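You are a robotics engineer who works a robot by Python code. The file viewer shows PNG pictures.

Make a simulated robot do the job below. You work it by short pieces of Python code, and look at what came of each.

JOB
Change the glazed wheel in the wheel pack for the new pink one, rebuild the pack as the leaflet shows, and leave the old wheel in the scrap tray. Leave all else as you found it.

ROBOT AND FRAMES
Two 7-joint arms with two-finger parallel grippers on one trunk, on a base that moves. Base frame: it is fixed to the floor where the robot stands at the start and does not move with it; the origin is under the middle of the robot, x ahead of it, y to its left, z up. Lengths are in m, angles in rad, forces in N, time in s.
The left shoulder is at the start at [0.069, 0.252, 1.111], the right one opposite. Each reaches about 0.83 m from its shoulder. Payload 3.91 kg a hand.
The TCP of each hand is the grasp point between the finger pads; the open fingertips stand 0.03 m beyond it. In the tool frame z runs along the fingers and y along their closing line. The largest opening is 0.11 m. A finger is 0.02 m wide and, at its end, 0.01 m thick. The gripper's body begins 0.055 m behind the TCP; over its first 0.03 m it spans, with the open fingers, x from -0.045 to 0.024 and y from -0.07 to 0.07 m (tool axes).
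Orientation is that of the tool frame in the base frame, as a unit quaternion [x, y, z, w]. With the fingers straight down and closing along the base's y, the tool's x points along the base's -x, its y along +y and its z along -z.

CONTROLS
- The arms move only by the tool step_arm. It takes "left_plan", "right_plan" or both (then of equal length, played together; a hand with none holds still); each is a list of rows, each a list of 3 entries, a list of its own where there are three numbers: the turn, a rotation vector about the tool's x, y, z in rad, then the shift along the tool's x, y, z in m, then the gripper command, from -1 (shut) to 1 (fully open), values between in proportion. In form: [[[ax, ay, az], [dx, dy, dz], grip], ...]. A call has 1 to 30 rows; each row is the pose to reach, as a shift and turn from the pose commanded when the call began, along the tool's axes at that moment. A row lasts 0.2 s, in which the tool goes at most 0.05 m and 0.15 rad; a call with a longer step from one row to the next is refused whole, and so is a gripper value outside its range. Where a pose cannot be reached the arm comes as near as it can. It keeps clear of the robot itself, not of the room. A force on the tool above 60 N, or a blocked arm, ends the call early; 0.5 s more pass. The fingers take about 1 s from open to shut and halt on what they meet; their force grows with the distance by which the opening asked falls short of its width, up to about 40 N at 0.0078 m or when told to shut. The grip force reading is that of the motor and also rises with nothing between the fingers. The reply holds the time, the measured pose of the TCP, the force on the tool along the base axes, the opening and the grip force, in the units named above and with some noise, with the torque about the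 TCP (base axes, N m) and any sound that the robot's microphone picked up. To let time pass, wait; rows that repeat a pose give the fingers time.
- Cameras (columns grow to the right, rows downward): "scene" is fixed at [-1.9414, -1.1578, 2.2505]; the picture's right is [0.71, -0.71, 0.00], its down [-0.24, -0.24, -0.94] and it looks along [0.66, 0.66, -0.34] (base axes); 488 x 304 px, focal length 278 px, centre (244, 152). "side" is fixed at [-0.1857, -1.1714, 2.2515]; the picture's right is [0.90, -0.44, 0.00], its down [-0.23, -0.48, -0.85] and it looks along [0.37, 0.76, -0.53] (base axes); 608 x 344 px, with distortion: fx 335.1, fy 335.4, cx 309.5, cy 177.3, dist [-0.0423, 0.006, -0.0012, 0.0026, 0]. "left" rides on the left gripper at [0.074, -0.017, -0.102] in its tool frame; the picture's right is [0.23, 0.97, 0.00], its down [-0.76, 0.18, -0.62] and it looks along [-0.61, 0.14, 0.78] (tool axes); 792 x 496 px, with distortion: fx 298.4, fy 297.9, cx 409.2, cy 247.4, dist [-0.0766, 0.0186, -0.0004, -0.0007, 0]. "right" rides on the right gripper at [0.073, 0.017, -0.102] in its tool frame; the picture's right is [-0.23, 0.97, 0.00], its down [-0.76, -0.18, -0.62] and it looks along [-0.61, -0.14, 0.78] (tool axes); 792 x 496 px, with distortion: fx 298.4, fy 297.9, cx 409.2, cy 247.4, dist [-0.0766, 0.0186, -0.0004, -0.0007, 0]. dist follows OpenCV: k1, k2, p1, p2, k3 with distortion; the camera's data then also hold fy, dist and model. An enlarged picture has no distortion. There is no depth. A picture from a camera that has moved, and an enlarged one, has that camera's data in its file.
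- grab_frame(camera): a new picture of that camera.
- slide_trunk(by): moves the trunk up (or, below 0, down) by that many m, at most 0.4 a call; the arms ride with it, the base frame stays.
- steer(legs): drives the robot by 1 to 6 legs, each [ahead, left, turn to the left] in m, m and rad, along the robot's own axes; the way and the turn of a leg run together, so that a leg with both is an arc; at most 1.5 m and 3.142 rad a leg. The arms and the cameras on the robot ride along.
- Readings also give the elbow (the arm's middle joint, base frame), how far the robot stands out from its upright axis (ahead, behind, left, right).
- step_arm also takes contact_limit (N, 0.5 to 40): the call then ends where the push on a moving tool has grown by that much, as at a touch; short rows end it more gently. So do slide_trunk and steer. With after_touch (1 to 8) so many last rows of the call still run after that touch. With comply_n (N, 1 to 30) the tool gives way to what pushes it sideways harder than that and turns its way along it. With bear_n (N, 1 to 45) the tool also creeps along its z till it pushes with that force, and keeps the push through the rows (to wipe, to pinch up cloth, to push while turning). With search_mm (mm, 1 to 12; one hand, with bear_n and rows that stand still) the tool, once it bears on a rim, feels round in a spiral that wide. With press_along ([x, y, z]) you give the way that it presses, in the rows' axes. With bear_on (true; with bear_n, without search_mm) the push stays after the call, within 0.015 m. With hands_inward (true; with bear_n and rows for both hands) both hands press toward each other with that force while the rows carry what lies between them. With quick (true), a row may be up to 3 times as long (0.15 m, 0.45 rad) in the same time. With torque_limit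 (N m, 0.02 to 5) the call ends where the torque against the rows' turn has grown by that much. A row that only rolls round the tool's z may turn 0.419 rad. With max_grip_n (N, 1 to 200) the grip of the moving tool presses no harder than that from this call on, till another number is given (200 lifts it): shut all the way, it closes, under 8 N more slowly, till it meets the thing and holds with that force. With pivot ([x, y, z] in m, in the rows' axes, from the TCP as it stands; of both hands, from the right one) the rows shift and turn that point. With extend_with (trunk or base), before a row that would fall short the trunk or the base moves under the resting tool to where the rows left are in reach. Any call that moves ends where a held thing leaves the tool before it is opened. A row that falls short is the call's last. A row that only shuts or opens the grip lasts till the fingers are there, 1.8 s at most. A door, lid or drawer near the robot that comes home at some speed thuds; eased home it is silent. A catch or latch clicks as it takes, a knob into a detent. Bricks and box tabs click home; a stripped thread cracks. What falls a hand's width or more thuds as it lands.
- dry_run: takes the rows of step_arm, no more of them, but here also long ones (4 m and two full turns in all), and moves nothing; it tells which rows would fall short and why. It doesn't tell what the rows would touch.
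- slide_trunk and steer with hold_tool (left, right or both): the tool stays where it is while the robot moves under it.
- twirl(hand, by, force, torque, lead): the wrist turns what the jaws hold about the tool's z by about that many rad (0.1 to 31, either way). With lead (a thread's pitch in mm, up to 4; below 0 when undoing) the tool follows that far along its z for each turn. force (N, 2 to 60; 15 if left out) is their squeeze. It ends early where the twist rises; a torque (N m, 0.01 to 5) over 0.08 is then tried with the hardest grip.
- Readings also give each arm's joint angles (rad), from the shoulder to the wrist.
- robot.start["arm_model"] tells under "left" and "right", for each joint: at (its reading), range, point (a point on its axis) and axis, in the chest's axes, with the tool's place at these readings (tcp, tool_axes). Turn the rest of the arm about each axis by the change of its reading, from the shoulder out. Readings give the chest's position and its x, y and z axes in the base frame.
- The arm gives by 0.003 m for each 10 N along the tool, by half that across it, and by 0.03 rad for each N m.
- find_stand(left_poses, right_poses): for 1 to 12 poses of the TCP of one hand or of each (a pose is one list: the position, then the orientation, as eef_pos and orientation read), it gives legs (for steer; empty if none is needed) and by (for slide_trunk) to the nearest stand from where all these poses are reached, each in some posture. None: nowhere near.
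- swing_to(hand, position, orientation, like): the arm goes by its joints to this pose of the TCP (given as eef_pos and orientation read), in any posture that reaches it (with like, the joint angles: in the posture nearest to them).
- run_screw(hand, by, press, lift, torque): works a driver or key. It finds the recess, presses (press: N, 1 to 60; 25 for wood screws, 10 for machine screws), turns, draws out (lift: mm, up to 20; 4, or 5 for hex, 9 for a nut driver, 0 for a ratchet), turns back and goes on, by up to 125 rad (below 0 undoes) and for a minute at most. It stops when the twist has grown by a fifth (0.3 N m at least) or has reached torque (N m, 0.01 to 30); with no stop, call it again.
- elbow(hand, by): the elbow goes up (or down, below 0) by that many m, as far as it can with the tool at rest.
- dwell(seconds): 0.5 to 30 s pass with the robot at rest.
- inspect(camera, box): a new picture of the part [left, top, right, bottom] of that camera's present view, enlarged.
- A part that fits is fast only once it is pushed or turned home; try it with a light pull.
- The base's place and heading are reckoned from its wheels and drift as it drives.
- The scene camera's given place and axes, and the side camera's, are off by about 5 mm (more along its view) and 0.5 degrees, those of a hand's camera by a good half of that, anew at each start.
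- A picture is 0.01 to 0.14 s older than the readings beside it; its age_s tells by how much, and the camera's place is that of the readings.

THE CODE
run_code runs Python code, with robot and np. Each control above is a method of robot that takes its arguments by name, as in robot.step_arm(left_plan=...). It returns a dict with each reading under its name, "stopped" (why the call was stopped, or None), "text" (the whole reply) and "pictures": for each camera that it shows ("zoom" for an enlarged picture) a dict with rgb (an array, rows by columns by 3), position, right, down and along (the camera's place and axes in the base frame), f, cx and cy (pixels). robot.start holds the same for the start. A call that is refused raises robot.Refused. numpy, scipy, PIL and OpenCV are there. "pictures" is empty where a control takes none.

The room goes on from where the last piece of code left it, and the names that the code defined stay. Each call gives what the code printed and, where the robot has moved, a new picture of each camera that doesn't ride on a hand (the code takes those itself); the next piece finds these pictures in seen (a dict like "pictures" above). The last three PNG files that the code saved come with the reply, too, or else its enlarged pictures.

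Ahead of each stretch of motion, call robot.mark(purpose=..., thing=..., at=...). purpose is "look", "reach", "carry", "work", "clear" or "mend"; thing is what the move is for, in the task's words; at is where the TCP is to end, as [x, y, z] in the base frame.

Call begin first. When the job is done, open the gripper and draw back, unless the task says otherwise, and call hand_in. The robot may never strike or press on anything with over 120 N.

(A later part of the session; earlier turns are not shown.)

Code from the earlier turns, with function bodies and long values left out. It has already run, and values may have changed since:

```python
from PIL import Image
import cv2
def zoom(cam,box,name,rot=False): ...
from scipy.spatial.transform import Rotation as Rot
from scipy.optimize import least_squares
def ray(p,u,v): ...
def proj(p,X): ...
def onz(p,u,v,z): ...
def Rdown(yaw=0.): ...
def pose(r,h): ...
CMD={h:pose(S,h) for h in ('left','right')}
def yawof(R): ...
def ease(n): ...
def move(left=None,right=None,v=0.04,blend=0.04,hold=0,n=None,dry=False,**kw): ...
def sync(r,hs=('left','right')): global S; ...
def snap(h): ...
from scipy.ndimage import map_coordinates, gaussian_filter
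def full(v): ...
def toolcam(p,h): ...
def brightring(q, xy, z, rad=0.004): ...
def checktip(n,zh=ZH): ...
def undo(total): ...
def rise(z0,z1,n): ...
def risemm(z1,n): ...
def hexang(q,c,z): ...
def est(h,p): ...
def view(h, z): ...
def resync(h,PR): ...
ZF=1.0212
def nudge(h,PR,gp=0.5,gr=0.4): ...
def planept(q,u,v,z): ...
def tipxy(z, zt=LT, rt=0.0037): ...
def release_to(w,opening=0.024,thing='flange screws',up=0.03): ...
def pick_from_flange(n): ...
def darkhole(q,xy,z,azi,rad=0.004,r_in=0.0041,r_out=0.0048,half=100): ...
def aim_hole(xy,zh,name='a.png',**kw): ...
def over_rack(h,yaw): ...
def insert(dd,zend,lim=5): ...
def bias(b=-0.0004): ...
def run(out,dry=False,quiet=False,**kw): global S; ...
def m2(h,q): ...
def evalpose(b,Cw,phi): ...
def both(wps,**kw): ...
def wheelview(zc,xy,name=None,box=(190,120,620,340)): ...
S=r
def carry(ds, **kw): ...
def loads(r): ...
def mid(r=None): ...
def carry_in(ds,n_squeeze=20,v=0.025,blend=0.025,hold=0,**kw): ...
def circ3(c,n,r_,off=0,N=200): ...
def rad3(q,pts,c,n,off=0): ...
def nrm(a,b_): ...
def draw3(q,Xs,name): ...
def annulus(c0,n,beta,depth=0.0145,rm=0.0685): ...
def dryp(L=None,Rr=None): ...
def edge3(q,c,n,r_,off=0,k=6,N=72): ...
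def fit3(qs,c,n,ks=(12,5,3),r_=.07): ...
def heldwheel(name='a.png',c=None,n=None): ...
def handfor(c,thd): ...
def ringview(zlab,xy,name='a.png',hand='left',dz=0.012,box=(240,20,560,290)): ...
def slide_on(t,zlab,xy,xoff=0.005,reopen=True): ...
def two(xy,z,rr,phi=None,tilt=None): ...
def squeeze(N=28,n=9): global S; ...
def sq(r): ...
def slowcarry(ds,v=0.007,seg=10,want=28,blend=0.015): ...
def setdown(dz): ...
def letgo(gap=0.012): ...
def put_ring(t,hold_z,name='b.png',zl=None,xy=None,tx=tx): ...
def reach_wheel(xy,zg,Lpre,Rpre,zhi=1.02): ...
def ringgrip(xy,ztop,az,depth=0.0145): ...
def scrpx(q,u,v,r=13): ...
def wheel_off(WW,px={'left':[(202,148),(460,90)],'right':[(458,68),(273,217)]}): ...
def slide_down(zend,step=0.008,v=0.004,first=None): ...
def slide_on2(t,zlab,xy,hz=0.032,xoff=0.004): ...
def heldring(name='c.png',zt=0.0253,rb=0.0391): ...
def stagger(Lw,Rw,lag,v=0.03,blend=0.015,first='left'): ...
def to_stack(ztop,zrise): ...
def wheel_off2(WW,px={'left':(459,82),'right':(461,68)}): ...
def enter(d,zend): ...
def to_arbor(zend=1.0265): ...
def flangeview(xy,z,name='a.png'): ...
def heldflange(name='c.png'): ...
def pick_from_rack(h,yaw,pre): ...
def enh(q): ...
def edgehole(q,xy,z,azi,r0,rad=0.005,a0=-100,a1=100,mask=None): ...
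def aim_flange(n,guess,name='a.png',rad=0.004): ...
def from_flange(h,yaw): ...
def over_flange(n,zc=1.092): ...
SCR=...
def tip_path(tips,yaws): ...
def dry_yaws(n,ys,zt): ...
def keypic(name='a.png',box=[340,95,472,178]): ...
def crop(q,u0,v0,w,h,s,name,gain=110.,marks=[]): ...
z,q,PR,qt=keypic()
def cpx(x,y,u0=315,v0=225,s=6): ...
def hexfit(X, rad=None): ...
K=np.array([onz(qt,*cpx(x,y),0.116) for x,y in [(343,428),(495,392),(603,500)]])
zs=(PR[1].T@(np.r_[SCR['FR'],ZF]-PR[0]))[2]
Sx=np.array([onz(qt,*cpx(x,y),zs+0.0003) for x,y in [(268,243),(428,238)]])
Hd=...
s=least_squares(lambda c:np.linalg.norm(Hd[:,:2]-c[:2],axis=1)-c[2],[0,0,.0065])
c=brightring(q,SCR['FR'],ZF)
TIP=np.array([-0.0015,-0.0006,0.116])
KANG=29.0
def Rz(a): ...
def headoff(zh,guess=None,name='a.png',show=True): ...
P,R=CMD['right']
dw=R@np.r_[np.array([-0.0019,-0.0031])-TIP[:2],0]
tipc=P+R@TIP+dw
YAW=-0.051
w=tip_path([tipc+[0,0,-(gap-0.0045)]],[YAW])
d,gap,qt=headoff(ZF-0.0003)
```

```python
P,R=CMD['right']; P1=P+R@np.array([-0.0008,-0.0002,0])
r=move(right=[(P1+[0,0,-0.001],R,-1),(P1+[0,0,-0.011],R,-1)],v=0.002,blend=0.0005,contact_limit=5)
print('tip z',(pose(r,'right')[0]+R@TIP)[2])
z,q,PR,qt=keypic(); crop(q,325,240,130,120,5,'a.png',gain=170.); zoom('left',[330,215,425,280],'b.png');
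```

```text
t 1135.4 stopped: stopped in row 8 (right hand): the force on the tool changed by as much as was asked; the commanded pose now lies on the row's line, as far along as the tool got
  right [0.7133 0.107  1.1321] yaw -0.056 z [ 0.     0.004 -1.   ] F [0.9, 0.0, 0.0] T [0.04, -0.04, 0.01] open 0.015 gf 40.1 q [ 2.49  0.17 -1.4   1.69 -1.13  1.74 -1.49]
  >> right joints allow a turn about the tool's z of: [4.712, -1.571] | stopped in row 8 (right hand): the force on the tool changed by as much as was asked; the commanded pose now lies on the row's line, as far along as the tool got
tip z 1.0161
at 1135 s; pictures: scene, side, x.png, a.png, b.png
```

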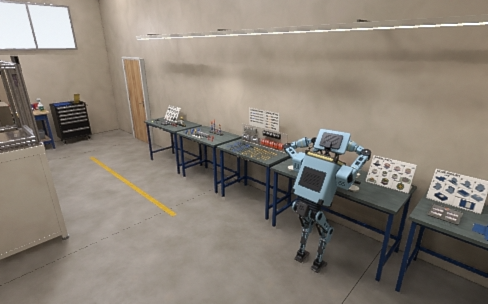

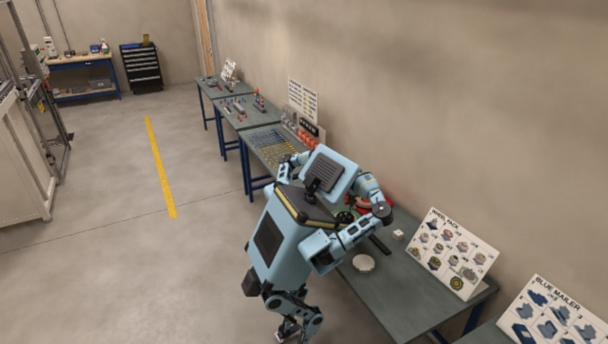

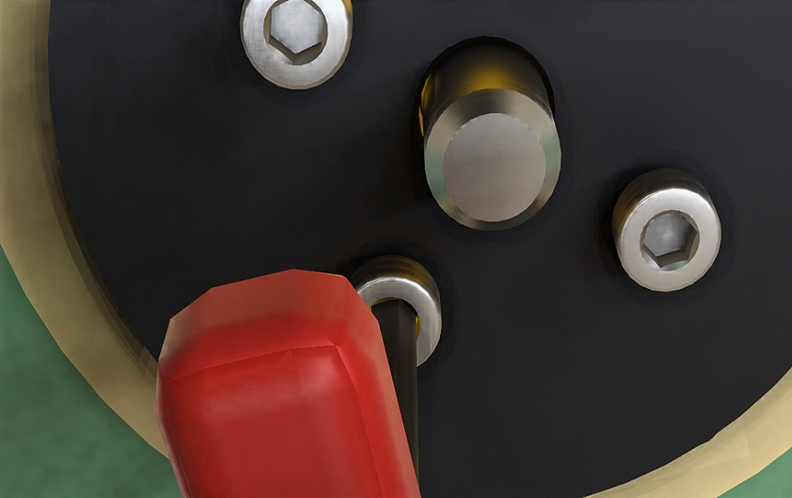

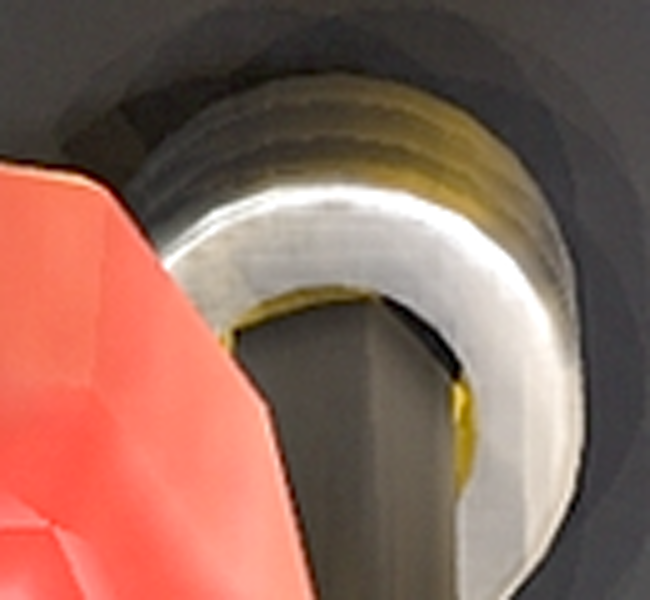

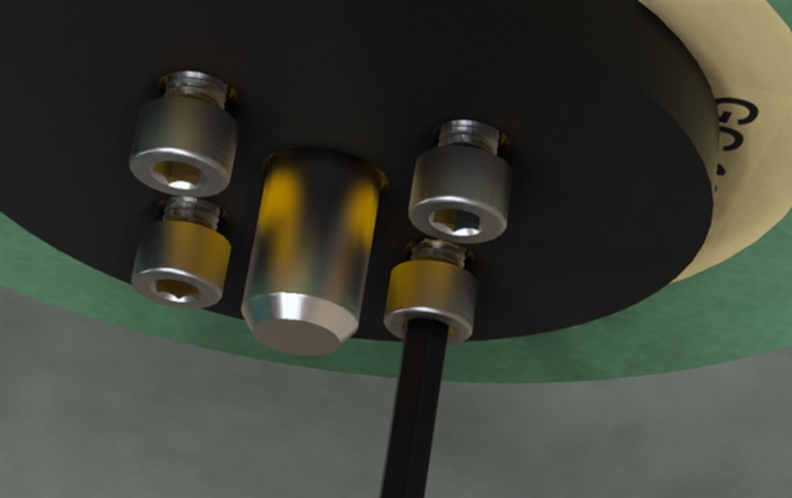

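```python
def roll(a,dz=0.,step=0.36,pre=0.,tail=[],quiet=False,**kw):
    # turn by a about the tool's z through the key's tip; dz along z in step with it; pre: pressed first; tail: further (angle, dz) rows
    global S,YAW
    n=1
    while np.max(np.diff(np.r_[0,ease(n)]))*abs(a)>step: n+=1
    seq=([(0.,pre)] if pre else [])+[(a*u,pre+dz*u) for u in ease(n)]+list(tail); T=np.r_[TIP[:2],0]
    rows=[[[0,0,float(x)],(T-Rz(x)@T+[0,0,z_]).tolist(),-1] for x,z_ in seq]
    P,R=CMD['right']; r=robot.step_arm(right_plan=rows,**kw); S=r; Pm,Rm=pose(r,'right')
    x,z_=seq[-1]
    if r['stopped']:
        xs=np.array([s[0] for s in seq]); got=(YAW-yawof(Rm)); got=got+2*np.pi*np.round((a/2-got)/(2*np.pi)); x=got; z_=pre+dz*np.clip(got/a,0,1)
    CMD['right']=(P+R@(T-Rz(x)@T+[0,0,z_]),R@Rz(x)); YAW-=x
    if not quiet: print('t %.1f turned %.2f'%(r['t'],x),'yaw %.3f (meas %.3f)'%(YAW,yawof(Rm)),'tip',Pm+Rm@TIP,'F',r['right_force'],'T',r['right_torque'],'open',r['right_opening'],r['right_finger_force'],r['stopped'],[l for l in r['text'].split('\n') if 'heard' in l or 'short' in l or 'sound' in l])
    return r,x
ST=4*np.pi/3; LEAD=0.00125/(2*np.pi); PIN=CMD['right']
try:
    r,x=roll(ST+0.05,dz=LEAD*ST,pre=0.0012,torque_limit=0.3)
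except robot.Refused as e: print('refused',e)
zoom('left',[330,215,425,280],'b.png');
```

```text
t 1138.8 turned 4.24 yaw -4.290 (meas 1.994) tip [0.7144 0.1082 1.0161] F [0.2, 1.5, 1.7] T [0.29, 0.03, 0.03] open 0.015 40.6 None []
at 1139 s; pictures: scene, side, b.png
```

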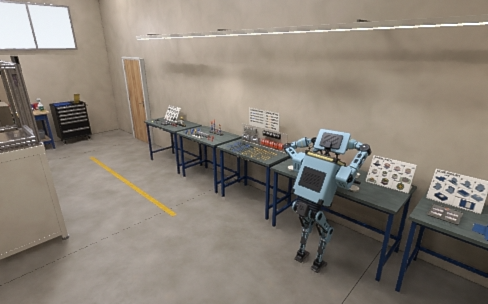

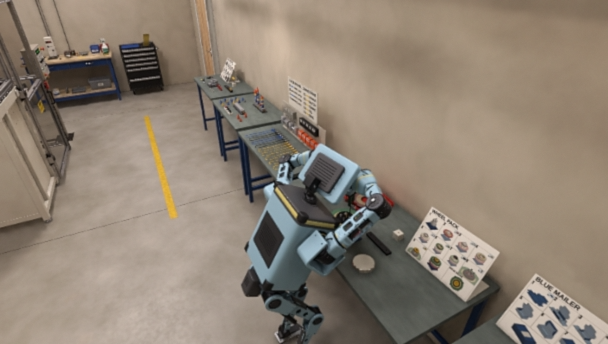

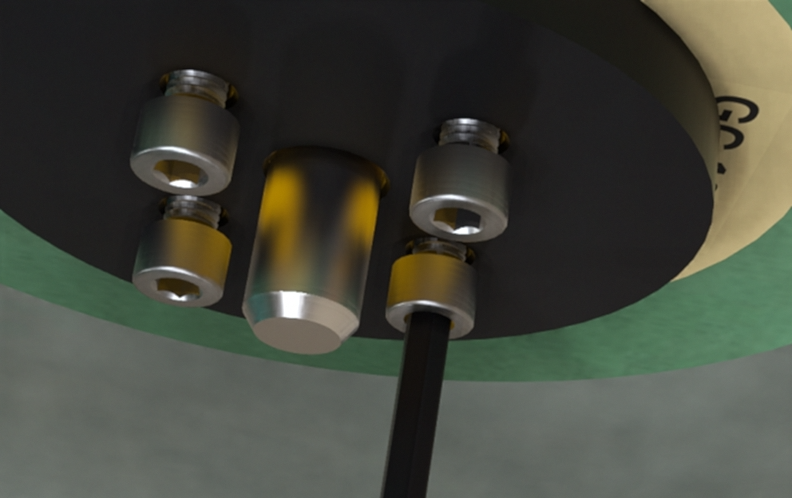

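```python
def rollseq(seq,**kw):
    global S,YAW
    T=np.r_[TIP[:2],0]; rows=[[[0,0,float(x)],(T-Rz(x)@T+[0,0,z_]).tolist(),-1] for x,z_ in seq]
    P,R=CMD['right']; r=robot.step_arm(right_plan=rows,**kw); S=r; x,z_=seq[-1]
    if r['stopped']: sync(r,('right',)); print('STOPPED',r['stopped']); return r
    CMD['right']=(P+R@(T-Rz(x)@T+[0,0,z_]),R@Rz(x)); YAW-=x; Pm,Rm=pose(r,'right')
    print('t %.1f'%r['t'],'yaw %.3f (meas %.3f)'%(YAW,yawof(Rm)),'tip',Pm+Rm@TIP,'F',r['right_force'],'T',r['right_torque'],[l for l in r['text'].split('\n') if 'heard' in l or 'short' in l or 'sound' in l])
    return r
def swing_back(a=ST,play=0.05,up=0.0097):
    n=1
    while np.max(np.diff(np.r_[0,ease(n)]))*a>0.40: n+=1
    return rollseq([(-play,-0.002),(-play,-0.006),(-play,-up)]+[(-play-a*u,-up) for u in ease(n)])
r=swing_back(); ZHEAD=ZF-0.0003-LEAD*ST
d,gap,qt=headoff(ZHEAD); zoom('left',[330,215,425,280],'b.png');
```

```text
t 1142.5 yaw -0.051 (meas -0.048) tip [0.7142 0.1059 1.0242] F [0.4, 0.3, -0.5] T [0.02, -0.02, 0.01] []
head-tip in tool [0.0007 0.0007] gap 0.0038
at 1142 s; pictures: scene, side, x.png, a.png, b.png
```

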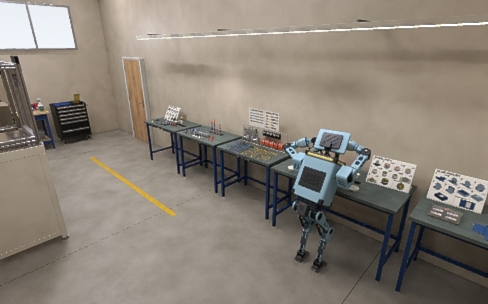

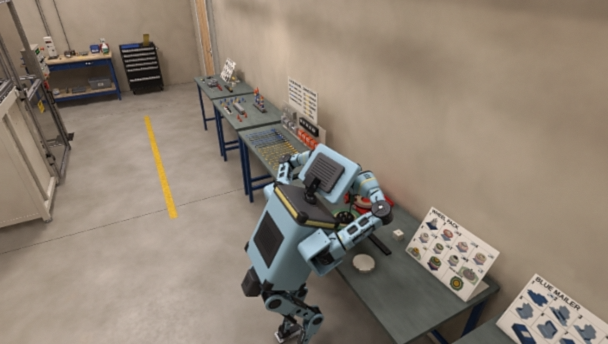

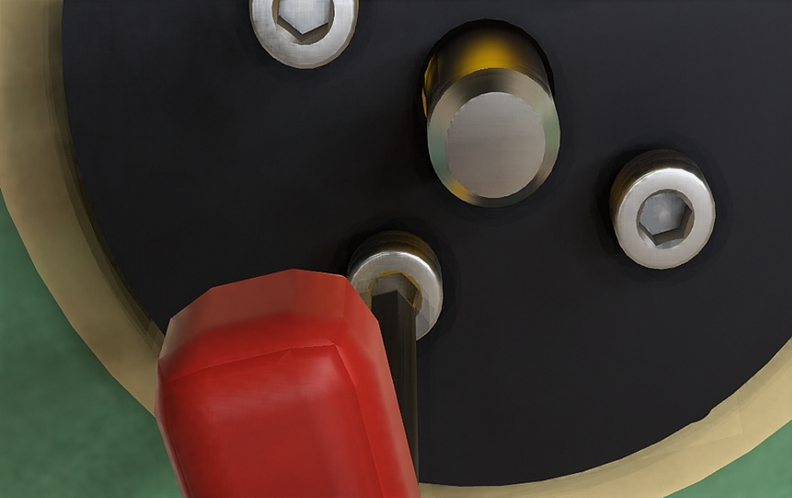

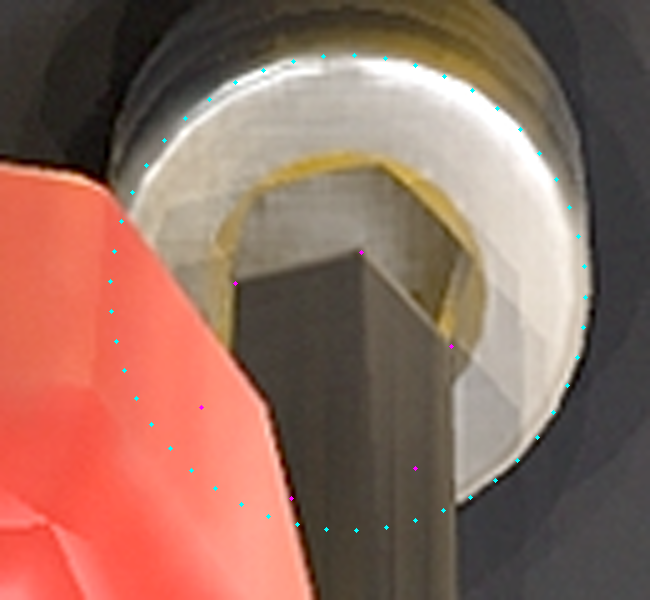

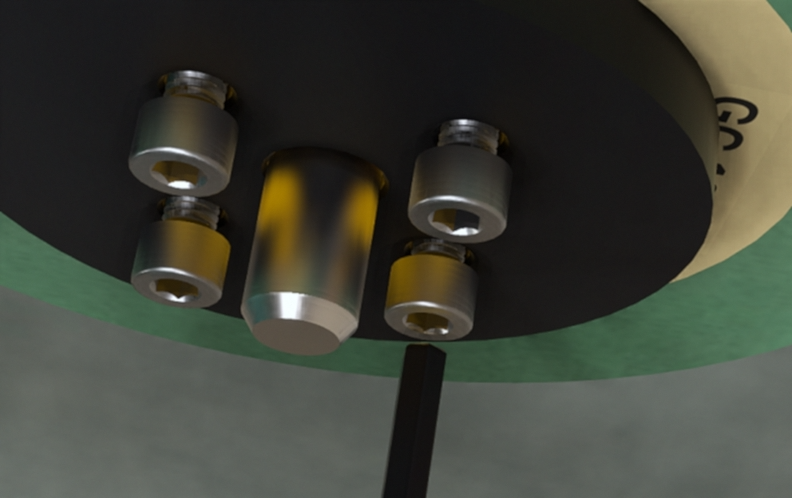

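```python
def keyin(d,gap):
    P,R=CMD['right']; P1=P+R@np.array([d[0]-0.0004,d[1],0]); z0=(pose(S,'right')[0]+R@TIP)[2]
    r=move(right=[(P1+[0,0,-0.001],R,-1),(P1+[0,0,-gap-0.007],R,-1)],v=0.003,blend=0.0005,contact_limit=5,quiet=True)
    Pm,Rm=pose(r,'right'); depth=ZHEAD-(Pm+Rm@TIP)[2]; print('in: depth %.4f'%depth,'F',r['right_force'],'T',r['right_torque'],bool(r['stopped'])); return depth>0.003
def cycle(d,gap,k=1):
    global ZHEAD
    for i in range(k):
        if not keyin(d,gap): print('not in'); return None
        r,x=roll(ST+0.05,dz=LEAD*ST,pre=0.0012,torque_limit=0.3); ZHEAD-=LEAD*(x-0.05)
        if r['stopped']: return None
        r=swing_back()
        if r['stopped']: return None
        d,gap,qt=headoff(ZHEAD)
        if np.linalg.norm(d)>0.0028: print('large offset'); return None
    return d,gap
o=cycle(d,gap,3); print(ZHEAD); zl=zoom('left',[330,215,425,280],'b.png');
```

```text
in: depth 0.0048 F [-0.7, 1.2, -0.2] T [0.03, -0.01, -0.01] True
t 1147.8 turned 4.24 yaw -4.290 (meas 1.989) tip [0.7145 0.108  1.0145] F [-1.3, 0.2, 4.6] T [0.13, 0.07, 0.02] open 0.015 40.3 None []
t 1151.3 yaw -0.051 (meas -0.048) tip [0.7143 0.106  1.0221] F [0.7, 1.9, -0.4] T [0.02, 0.01, -0.01] []
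head-tip in tool [0.0001 0.    ] gap 0.0032
in: depth 0.0041 F [-0.8, -0.2, -0.1] T [-0.08, 0.08, 0.02] True
t 1156.9 turned 4.24 yaw -4.290 (meas 1.988) tip [0.7134 0.107  1.0141] F [-0.8, 2.7, 0.4] T [0.22, 0.14, 0.02] open 0.015 40.1 None []
t 1160.5 yaw -0.051 (meas -0.052) tip [0.7147 0.1055 1.0227] F [-0.2, 0.3, -0.9] T [0.01, 0.0, 0.0] []
head-tip in tool [0.0004 0.0001] gap 0.0044
in: depth 0.0041 F [0.6, 0.8, 0.2] T [0.04, -0.04, 0.02] True
t 1165.8 turned 4.24 yaw -4.290 (meas 1.994) tip [0.7132 0.1081 1.0127] F [-1.4, 1.6, 4.4] T [0.22, 0.15, 0.02] open 0.015 39.6 None []
t 1169.5 yaw -0.051 (meas -0.050) tip [0.7144 0.1086 1.0203] F [0.9, 0.0, -0.6] T [0.01, -0.02, 0.02] []
head-tip in tool [ 0.0004 -0.0005] gap 0.0028
1.0175666666666672
at 1169 s; pictures: scene, side, x.png, a.png, b.png
```

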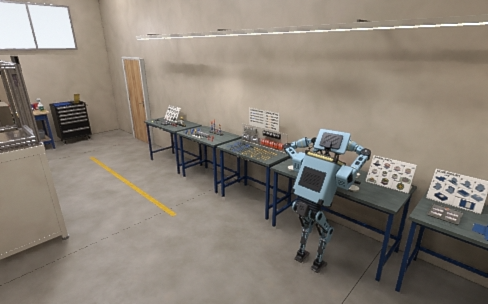

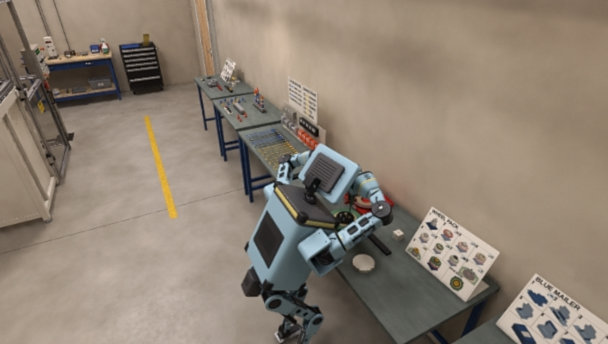

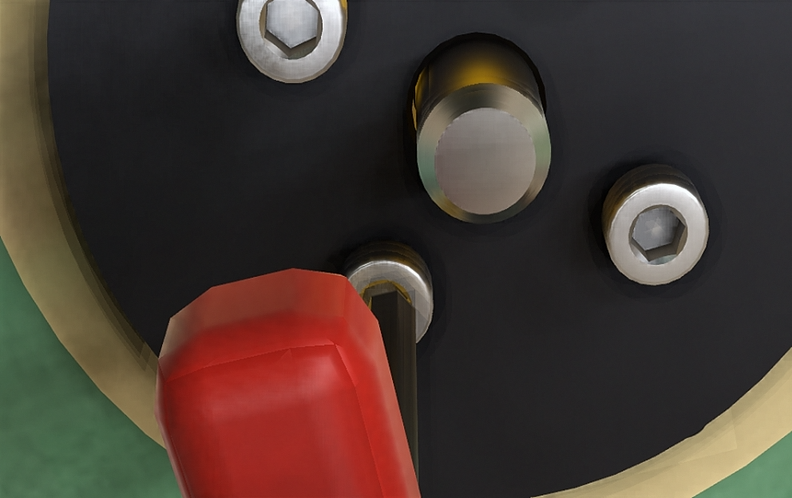

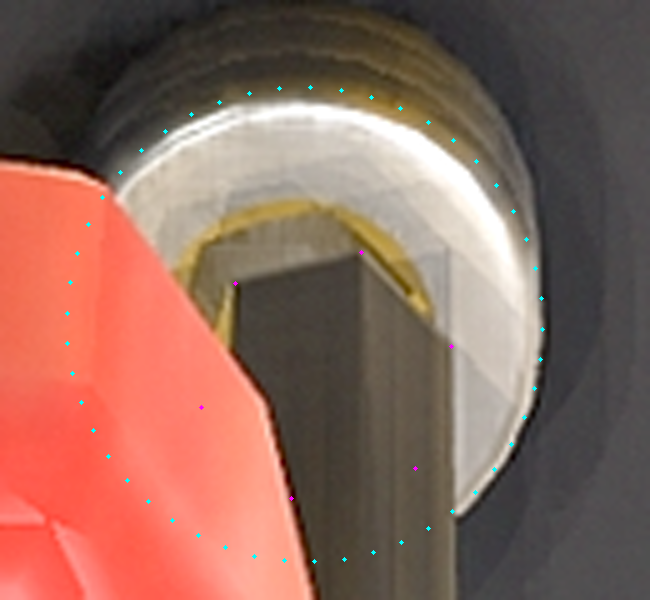

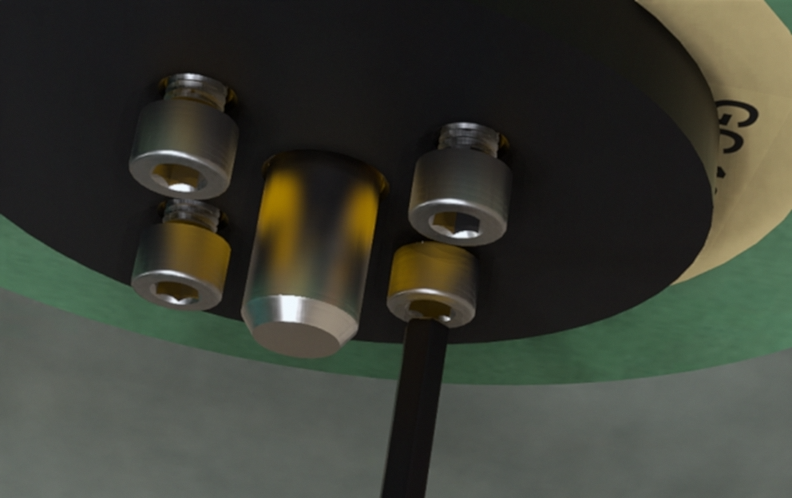

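```python
ql,PRl=view('left',zl)
def headz(ql,uv,n,ref=None):
    o,dr=ray(ql,*uv); c=SCR[n]; t=((c-o[:2])@dr[:2])/(dr[:2]@dr[:2]); return (o+t*dr)
for n,uv in (('FR',(431,308)),('NR',(177,292)),('NL',(180,178)),('FL',(457,224))): print(n,headz(ql,uv,n))
print(headz(ql,(427,333),'FR'))
```

```text
FR [0.713  0.1066 1.0168]
NR [0.6761 0.1059 1.021 ]
NL [0.6753 0.1429 1.021 ]
FL [0.7122 0.1437 1.0207]
[0.7129 0.1066 1.0209]
at 1169 s; pictures: none, as the robot has not moved
```

```python
def creep(a,step=0.145,pre=0.0012,lim=0.3,lead=True):
    global S,YAW
    n=int(np.ceil(abs(a)/step)); seq=([(0.,pre)] if pre else [])+[(a*(i+1)/n,pre+(LEAD*a*(i+1)/n if lead else 0)) for i in range(n)]; T=np.r_[TIP[:2],0]
    P,R=CMD['right']; r=robot.step_arm(right_plan=[[[0,0,float(x)],(T-Rz(x)@T+[0,0,z_]).tolist(),-1] for x,z_ in seq],torque_limit=lim); S=r; Pm,Rm=pose(r,'right'); x,z_=seq[-1]
    if r['stopped']:
        got=YAW-yawof(Rm); x=got+2*np.pi*np.round((a/2-got)/(2*np.pi)); z_=pre+(LEAD*x if lead else 0)
    CMD['right']=(P+R@(T-Rz(x)@T+[0,0,z_]),R@Rz(x)); YAW-=x
    print('t %.1f turned %.3f'%(r['t'],x),'yaw %.3f (meas %.3f)'%(YAW,yawof(Rm)),'tip',Pm+Rm@TIP,'F',r['right_force'],'T',r['right_torque'],'open',r['right_opening'],r['right_finger_force'])
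    print('   ',[l for l in r['text'].split('\n') if not l.startswith(('t:','left_','right_','trunk travel','robot x','stands out','chest ','left j','right j'))])
    return r,x
d,gap=o; ZHEAD=1.017
if keyin(d,gap+0.0005):
    r,x=creep(ST); ZHEAD-=LEAD*x
zl=zoom('left',[330,215,425,280],'b.png');
```

```text
in: depth 0.0044 F [-1.2, 0.4, 0.3] T [0.01, -0.02, 0.0] True
t 1177.9 turned 4.189 yaw -4.240 (meas 2.043) tip [0.7142 0.1078 1.0126] F [-0.6, 1.8, 2.6] T [0.15, -0.02, 0.02] open 0.015 40.1
    []
at 1178 s; pictures: scene, side, b.png
```

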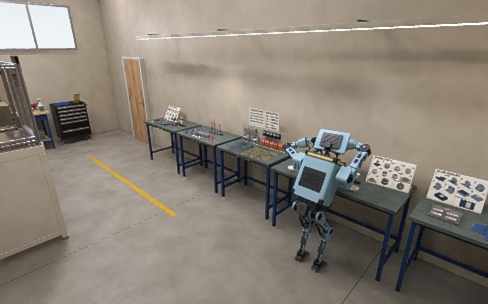

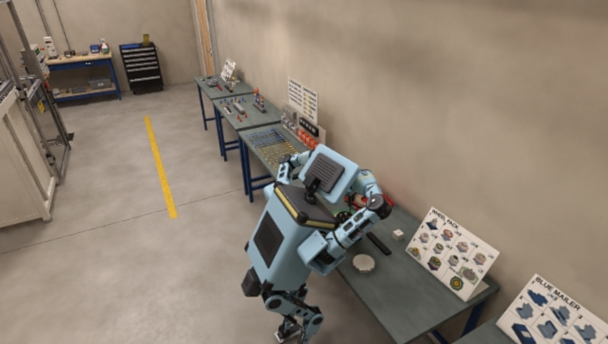

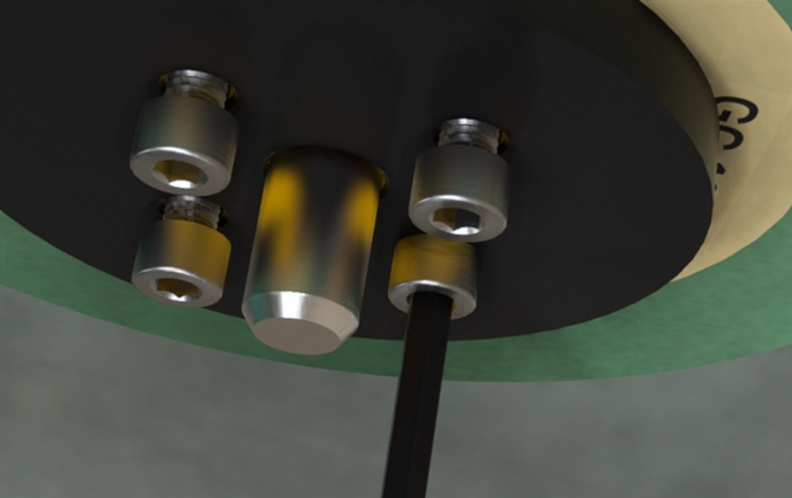

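```python
r=swing_back(play=0.04); ZHEAD=1.0167
d,gap,qt=headoff(ZHEAD)
if np.linalg.norm(d)<0.0028 and keyin(d,gap):
    r,x=creep(ST,step=0.145)
zl=zoom('left',[330,215,425,280],'b.png');
```

```text
t 1181.7 yaw -0.011 (meas -0.004) tip [0.7148 0.1055 1.0215] F [0.0, 0.2, -0.5] T [-0.01, 0.0, -0.02] []
head-tip in tool [0.     0.0009] gap 0.0048
in: depth 0.0048 F [-0.6, -0.3, 1.3] T [-0.03, -0.05, 0.01] True
t 1187.4 turned 1.662 yaw -1.673 (meas -1.673) tip [0.7128 0.1065 1.0119] F [-0.4, -0.2, -0.1] T [-0.01, -0.03, 0.03] open 0.015 40.3
    ['stopped in row 13 (right hand): the torque grew by the amount asked; the commanded pose is now the measured one']
at 1187 s; pictures: scene, side, x.png, a.png, b.png
```

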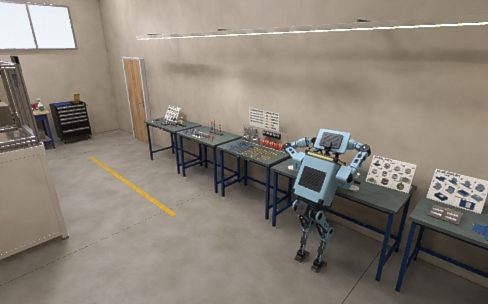

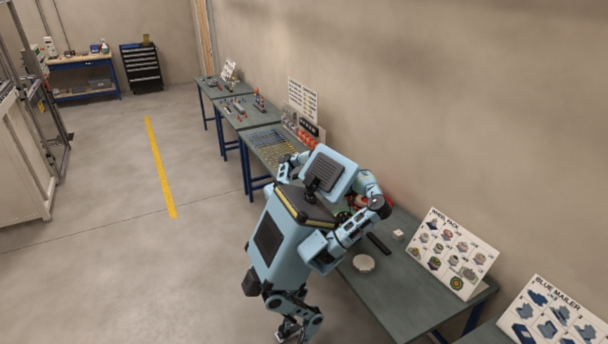

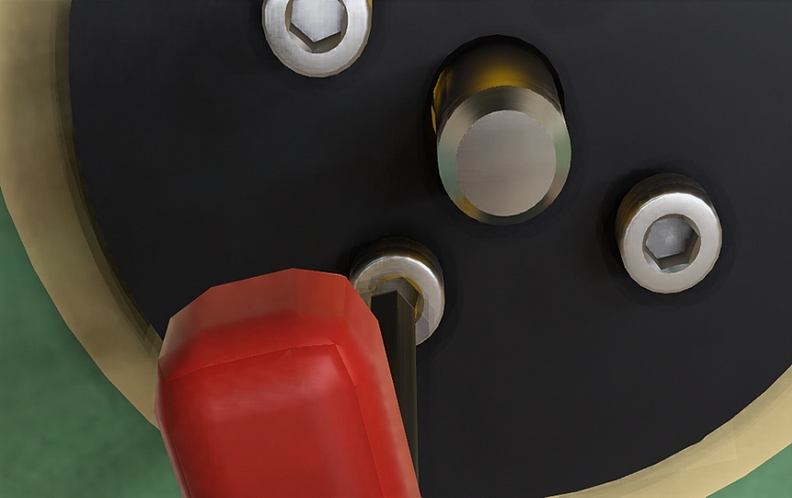

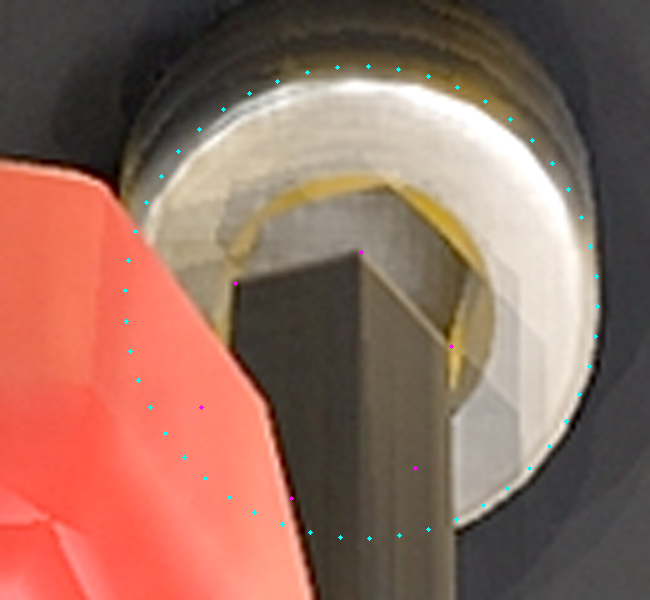

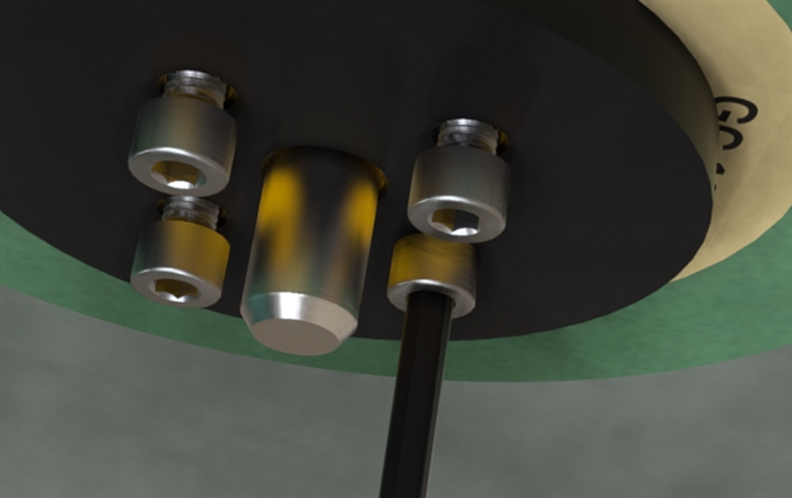

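```python
CMD['right']=pose(S,'right'); YAW=yawof(CMD['right'][1]); SNUG={'FR':YAW+0.025}
def sockfit(q,xy,zh):
    c0=brightring(q,xy,zh,rad=0.003); im=gaussian_filter(q['rgb'].astype(float),(0.7,0.7,0)); s=np.linspace(-0.8,0.8,9)*0.00178
    def sc(p):
        a=p[2]+np.radians(30+60*np.arange(6)); nrm=np.c_[np.cos(a),np.sin(a)]; tg=np.c_[-np.sin(a),np.cos(a)]; V=[]
        for r_ in (0.00292,0.00328):
            X=(p[:2]+r_*nrm[:,None,:]+s[None,:,None]*tg[:,None,:]).reshape(-1,2); uv=proj(q,np.c_[X,np.full(len(X),zh-0.0004)])
            V.append(np.stack([map_coordinates(im[...,k],[uv[:,1],uv[:,0]],order=1,mode='nearest') for k in range(3)],-1))
        return np.sum(np.sqrt(np.linalg.norm(V[0]-V[1],axis=1)))
    best=max([np.r_[c0+0.00015*np.array([i,j]),np.radians(a)] for i in range(-4,5) for j in range(-4,5) for a in range(0,60,3)],key=sc)
    best=max([best+[0.00005*i,0.00005*j,np.radians(a)] for i in range(-2,3) for j in range(-2,3) for a in np.arange(-3,3.1,0.75)],key=sc)
    return best
def sockets(ns,zh,name='a.png'):
    snap('right'); z=zoom('right',[310,70,442,180] ,'x.png'); q,PR=view('right',z); tiles=[]; out={}
    for n in ns:
        u,v=proj(q,np.r_[SCR[n],zh])[0]
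        if not (40<u<q['rgb'].shape[1]-40 and 40<v<q['rgb'].shape[0]-40): print(n,'not in view',u,v); continue
        b=sockfit(q,SCR[n],zh); out[n]=b; a=b[2]+np.radians(60*np.arange(6)); uv=proj(q,np.c_[b[:2]+0.00358*np.c_[np.cos(a),np.sin(a)],np.full(6,zh-0.0004)])
        u0,v0=int(u)-40,int(v)-40; crop(q,u0,v0,80,80,4,'t.png',gain=200.,marks=[(tuple(p),(255,0,0)) for p in uv]); tiles.append(np.array(Image.open('t.png'))); print(n,b[:2],b[:2]-SCR[n],'corner angle %.1f'%(np.degrees(b[2])%60))
    Image.fromarray(np.hstack(tiles)).save(name); return out
SK=sockets(['NL','FL','NR'],ZF)
```

```text
NL [0.6757 0.1435] [-0.0012  0.0006] corner angle 15.0
FL [0.7127 0.1444] [-0.0012  0.0005] corner angle 30.7
NR [0.6764 0.1059] [-0.0015  0.0002] corner angle 38.2
at 1187 s; pictures: x.png, t.png, a.png
```

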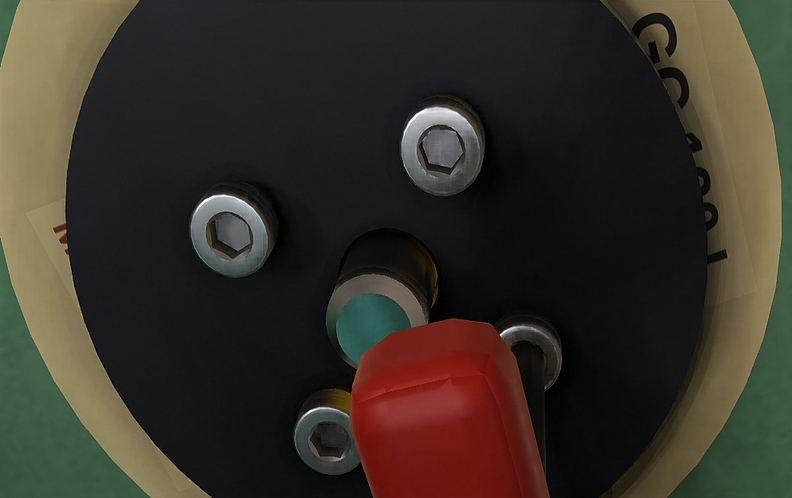

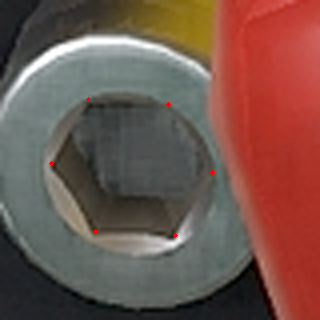

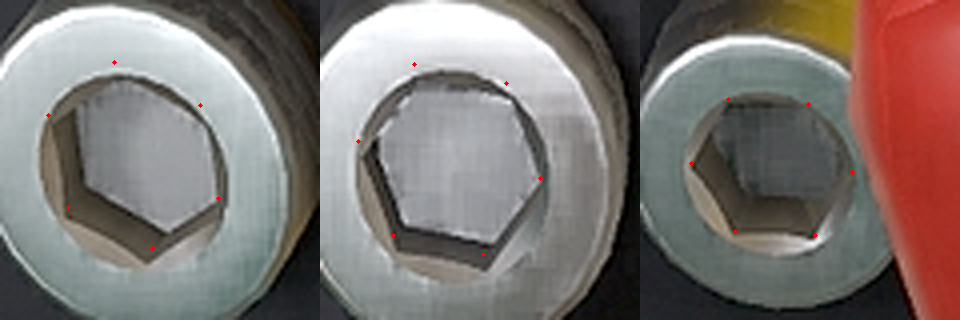

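```python
snap('right'); z=zoom('right',[310,70,442,180] ,'x.png'); q,PR=view('right',z)
picks={'NL':[(206,119),(222,204),(148,263),(66,223)],'FL':[(195,95),(222,185),(167,270),(75,250),(45,150)],'NR':[(168,103),(212,173),(175,237),(95,233),(52,163),(88,100)]}
SANG={}
for n,pp in picks.items():
    u,v=proj(q,np.r_[SCR[n],ZF])[0]; X=np.array([onz(q,*cpx(x,y,int(u)-40,int(v)-40,4),ZF-0.0003) for x,y in pp]); f=hexfit(X); print(n,f); SANG[n]=(f[2]+np.degrees(SK[n][2])%60)/2
def yaw_for(ang,lo=-0.5):
    # yaw at which the key's corners lie along a socket's (world angle, deg)
    y=np.radians(ang+KANG-180); return lo+(y-lo)%(np.pi/3)
# check of the rule on the key itself
Rk=Rdown(-0.051); v=Rk@np.array([np.cos(np.radians(KANG)),np.sin(np.radians(KANG)),0]); a=np.degrees(np.arctan2(v[1],v[0]))%60; print(a,yaw_for(a))
print({n:(round(a,1),round(yaw_for(a),3)) for n,a in SANG.items()})
```

```text
NL (array([0.6755, 0.1431]), np.float64(0.003702169592809471), np.float64(14.64453171980033), np.float64(0.0002824139781967687))
FL (array([0.7127, 0.1439]), np.float64(0.003621746574707879), np.float64(30.034981545316217), np.float64(0.0002627516323697208))
NR (array([0.6764, 0.106 ]), np.float64(0.003598662281802827), np.float64(38.18504955714133), np.float64(7.732034767219978e-05))
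28.07791524483281 -0.051000000000000156
{'NL': (np.float64(14.8), np.float64(-0.282)), 'FL': (np.float64(30.4), np.float64(-0.011)), 'NR': (np.float64(38.2), np.float64(0.126))}
at 1187 s; pictures: x.png
```

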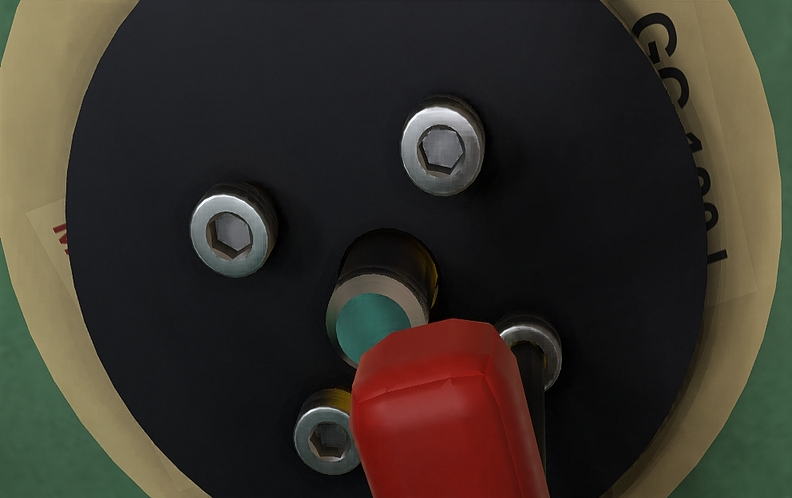

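```python
SCR={'NL':np.array([0.6760,0.1430]),'FL':np.array([0.7130,0.1438]),'NR':np.array([0.6768,0.1059]),'FR':np.array([0.7138,0.1068])}
def key_over(n,yaw,zh,ztr=1.043):
    global YAW,ZHEAD
    P,R=CMD['right']; tip=P+R@TIP; y0=YAW
    k=max(1,int(np.ceil(abs(yaw-y0)/1.2))); mids=[(np.r_[tip[:2]+(SCR[n]-tip[:2])*u,ztr],y0+(yaw-y0)*u) for u in np.linspace(0,1,k+1)[1:]]
    w=tip_path([tip+[0,0,0.008],np.r_[tip[:2],ztr]]+[m[0] for m in mids]+[np.r_[SCR[n],zh+0.004]],[y0+0.02,y0+0.02]+[m[1] for m in mids]+[yaw])
    robot.mark(purpose='work',thing='flange screws',at=w[-1][0].tolist())
    if 'every row' not in move(right=w,dry=True): return None
    r=move(right=w,v=0.04,blend=0.004,hold=1); YAW=yaw; ZHEAD=zh
    d,gap,qt=headoff(zh); zoom('left',[330,215,425,280],'b.png'); return d,gap
o=key_over('NL',yaw_for(SANG['NL']),ZF)
print(dry_yaws('NL',np.linspace(YAW,YAW-ST-0.06,20),1.015))
```

```text
every row is in reach
t 1190.9 stopped: None
  right [0.6758 0.1448 1.1416] yaw -0.277 z [ 0.004 -0.001 -1.   ] F [0.1, -0.1, -0.7] T [-0.02, 0.01, -0.02] open 0.015 gf 39.9 q [ 2.52  0.06 -1.38  1.67 -1.09  1.72 -1.17]
  >> right joints allow a turn about the tool's z of: [2.094, -1.92]
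head-tip in tool [ 0.0004 -0.0016] gap 0.0042
right hand would fall short: row 16, 17, 18, 19, 20 (row 16: joint 6, 7 at its end (1 is at the shoulder); short by 0.001 m and 0.96 rad; another posture of the arm reaches the last pose; with extend_with the robot looks for a place from which the rows are in reach)
at 1191 s; pictures: scene, side, x.png, a.png, b.png
```

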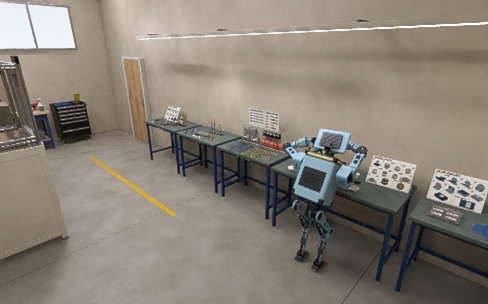

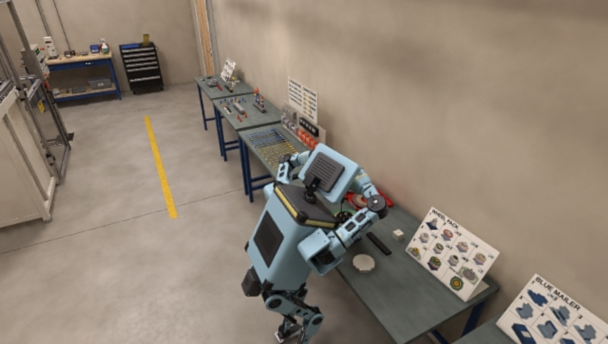

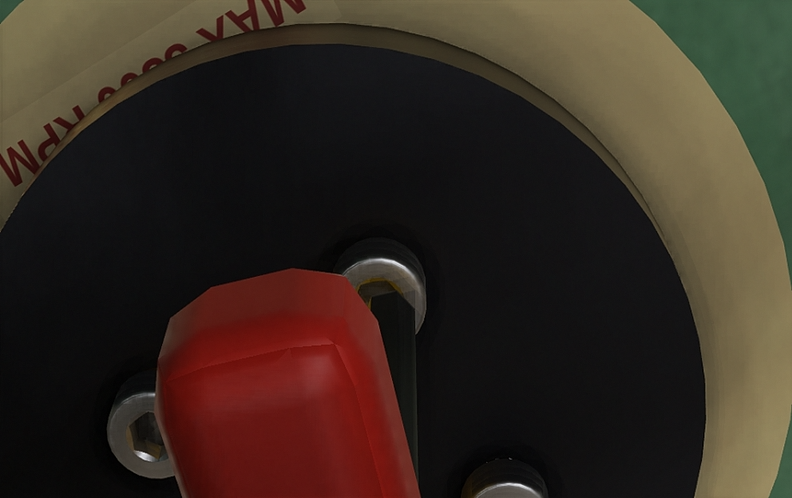

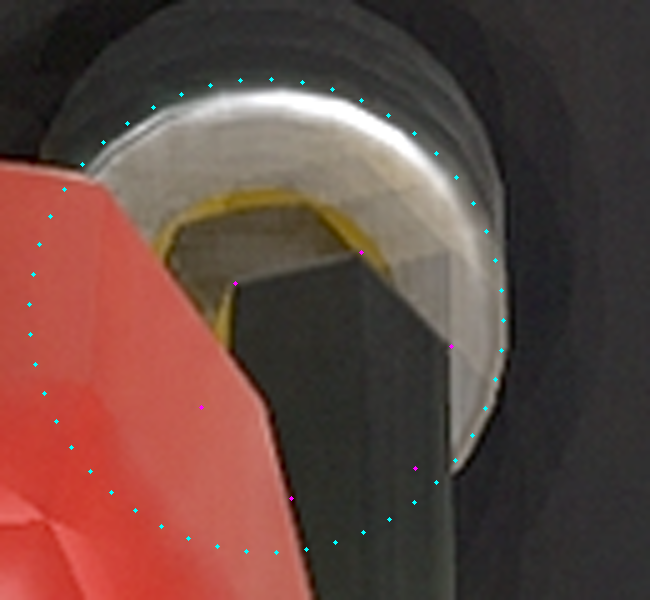

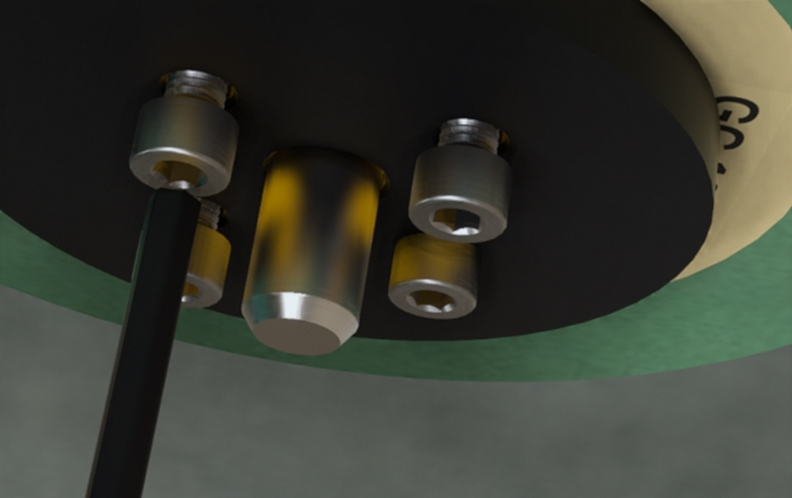

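```python
def dry_roll(a,dz=0.009,d=(0,0)):
    T=np.r_[TIP[:2],0]; xs=np.linspace(0,a,18); t_=robot.dry_run(right_plan=[[[0,0,float(x)],(T-Rz(x)@T+[d[0],d[1],dz]).tolist(),-1] for x in xs])['text']; print(np.round(YAW-xs[-1],2),t_); return 'every row' in t_
dry_roll(ST+0.05); dry_roll(ST+0.05,dz=0.0); dry_roll(np.pi+0.05)
```

```text
-4.52 every row is in reach
-4.52 every row is in reach
-3.47 every row is in reach
at 1191 s; pictures: scene, side
```

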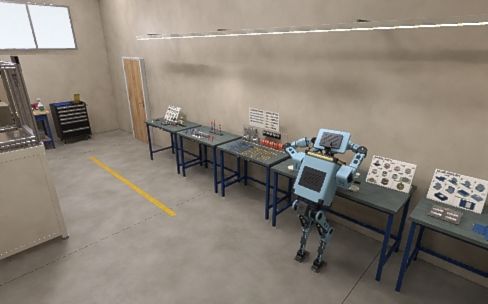

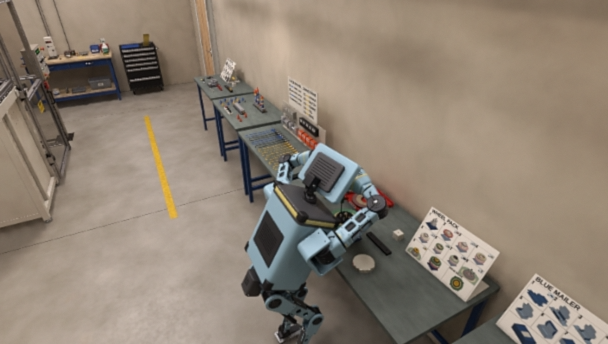

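```python
o=cycle(*o,1); print(ZHEAD); zl=zoom('left',[330,215,425,280],'b.png');
```

```text
in: depth 0.0050 F [-0.3, 0.7, 0.9] T [0.03, 0.0, 0.02] True
t 1196.1 turned 4.24 yaw -4.521 (meas 1.763) tip [0.6757 0.1436 1.0155] F [1.0, 2.2, 3.5] T [0.25, -0.07, 0.03] open 0.015 39.7 None []
t 1199.6 yaw -0.282 (meas -0.277) tip [0.6769 0.1406 1.0255] F [0.8, 0.1, -1.1] T [0.0, 0.02, 0.01] []
head-tip in tool [0.0011 0.0008] gap 0.0038
1.0203666666666669
at 1200 s; pictures: scene, side, x.png, a.png, b.png
```

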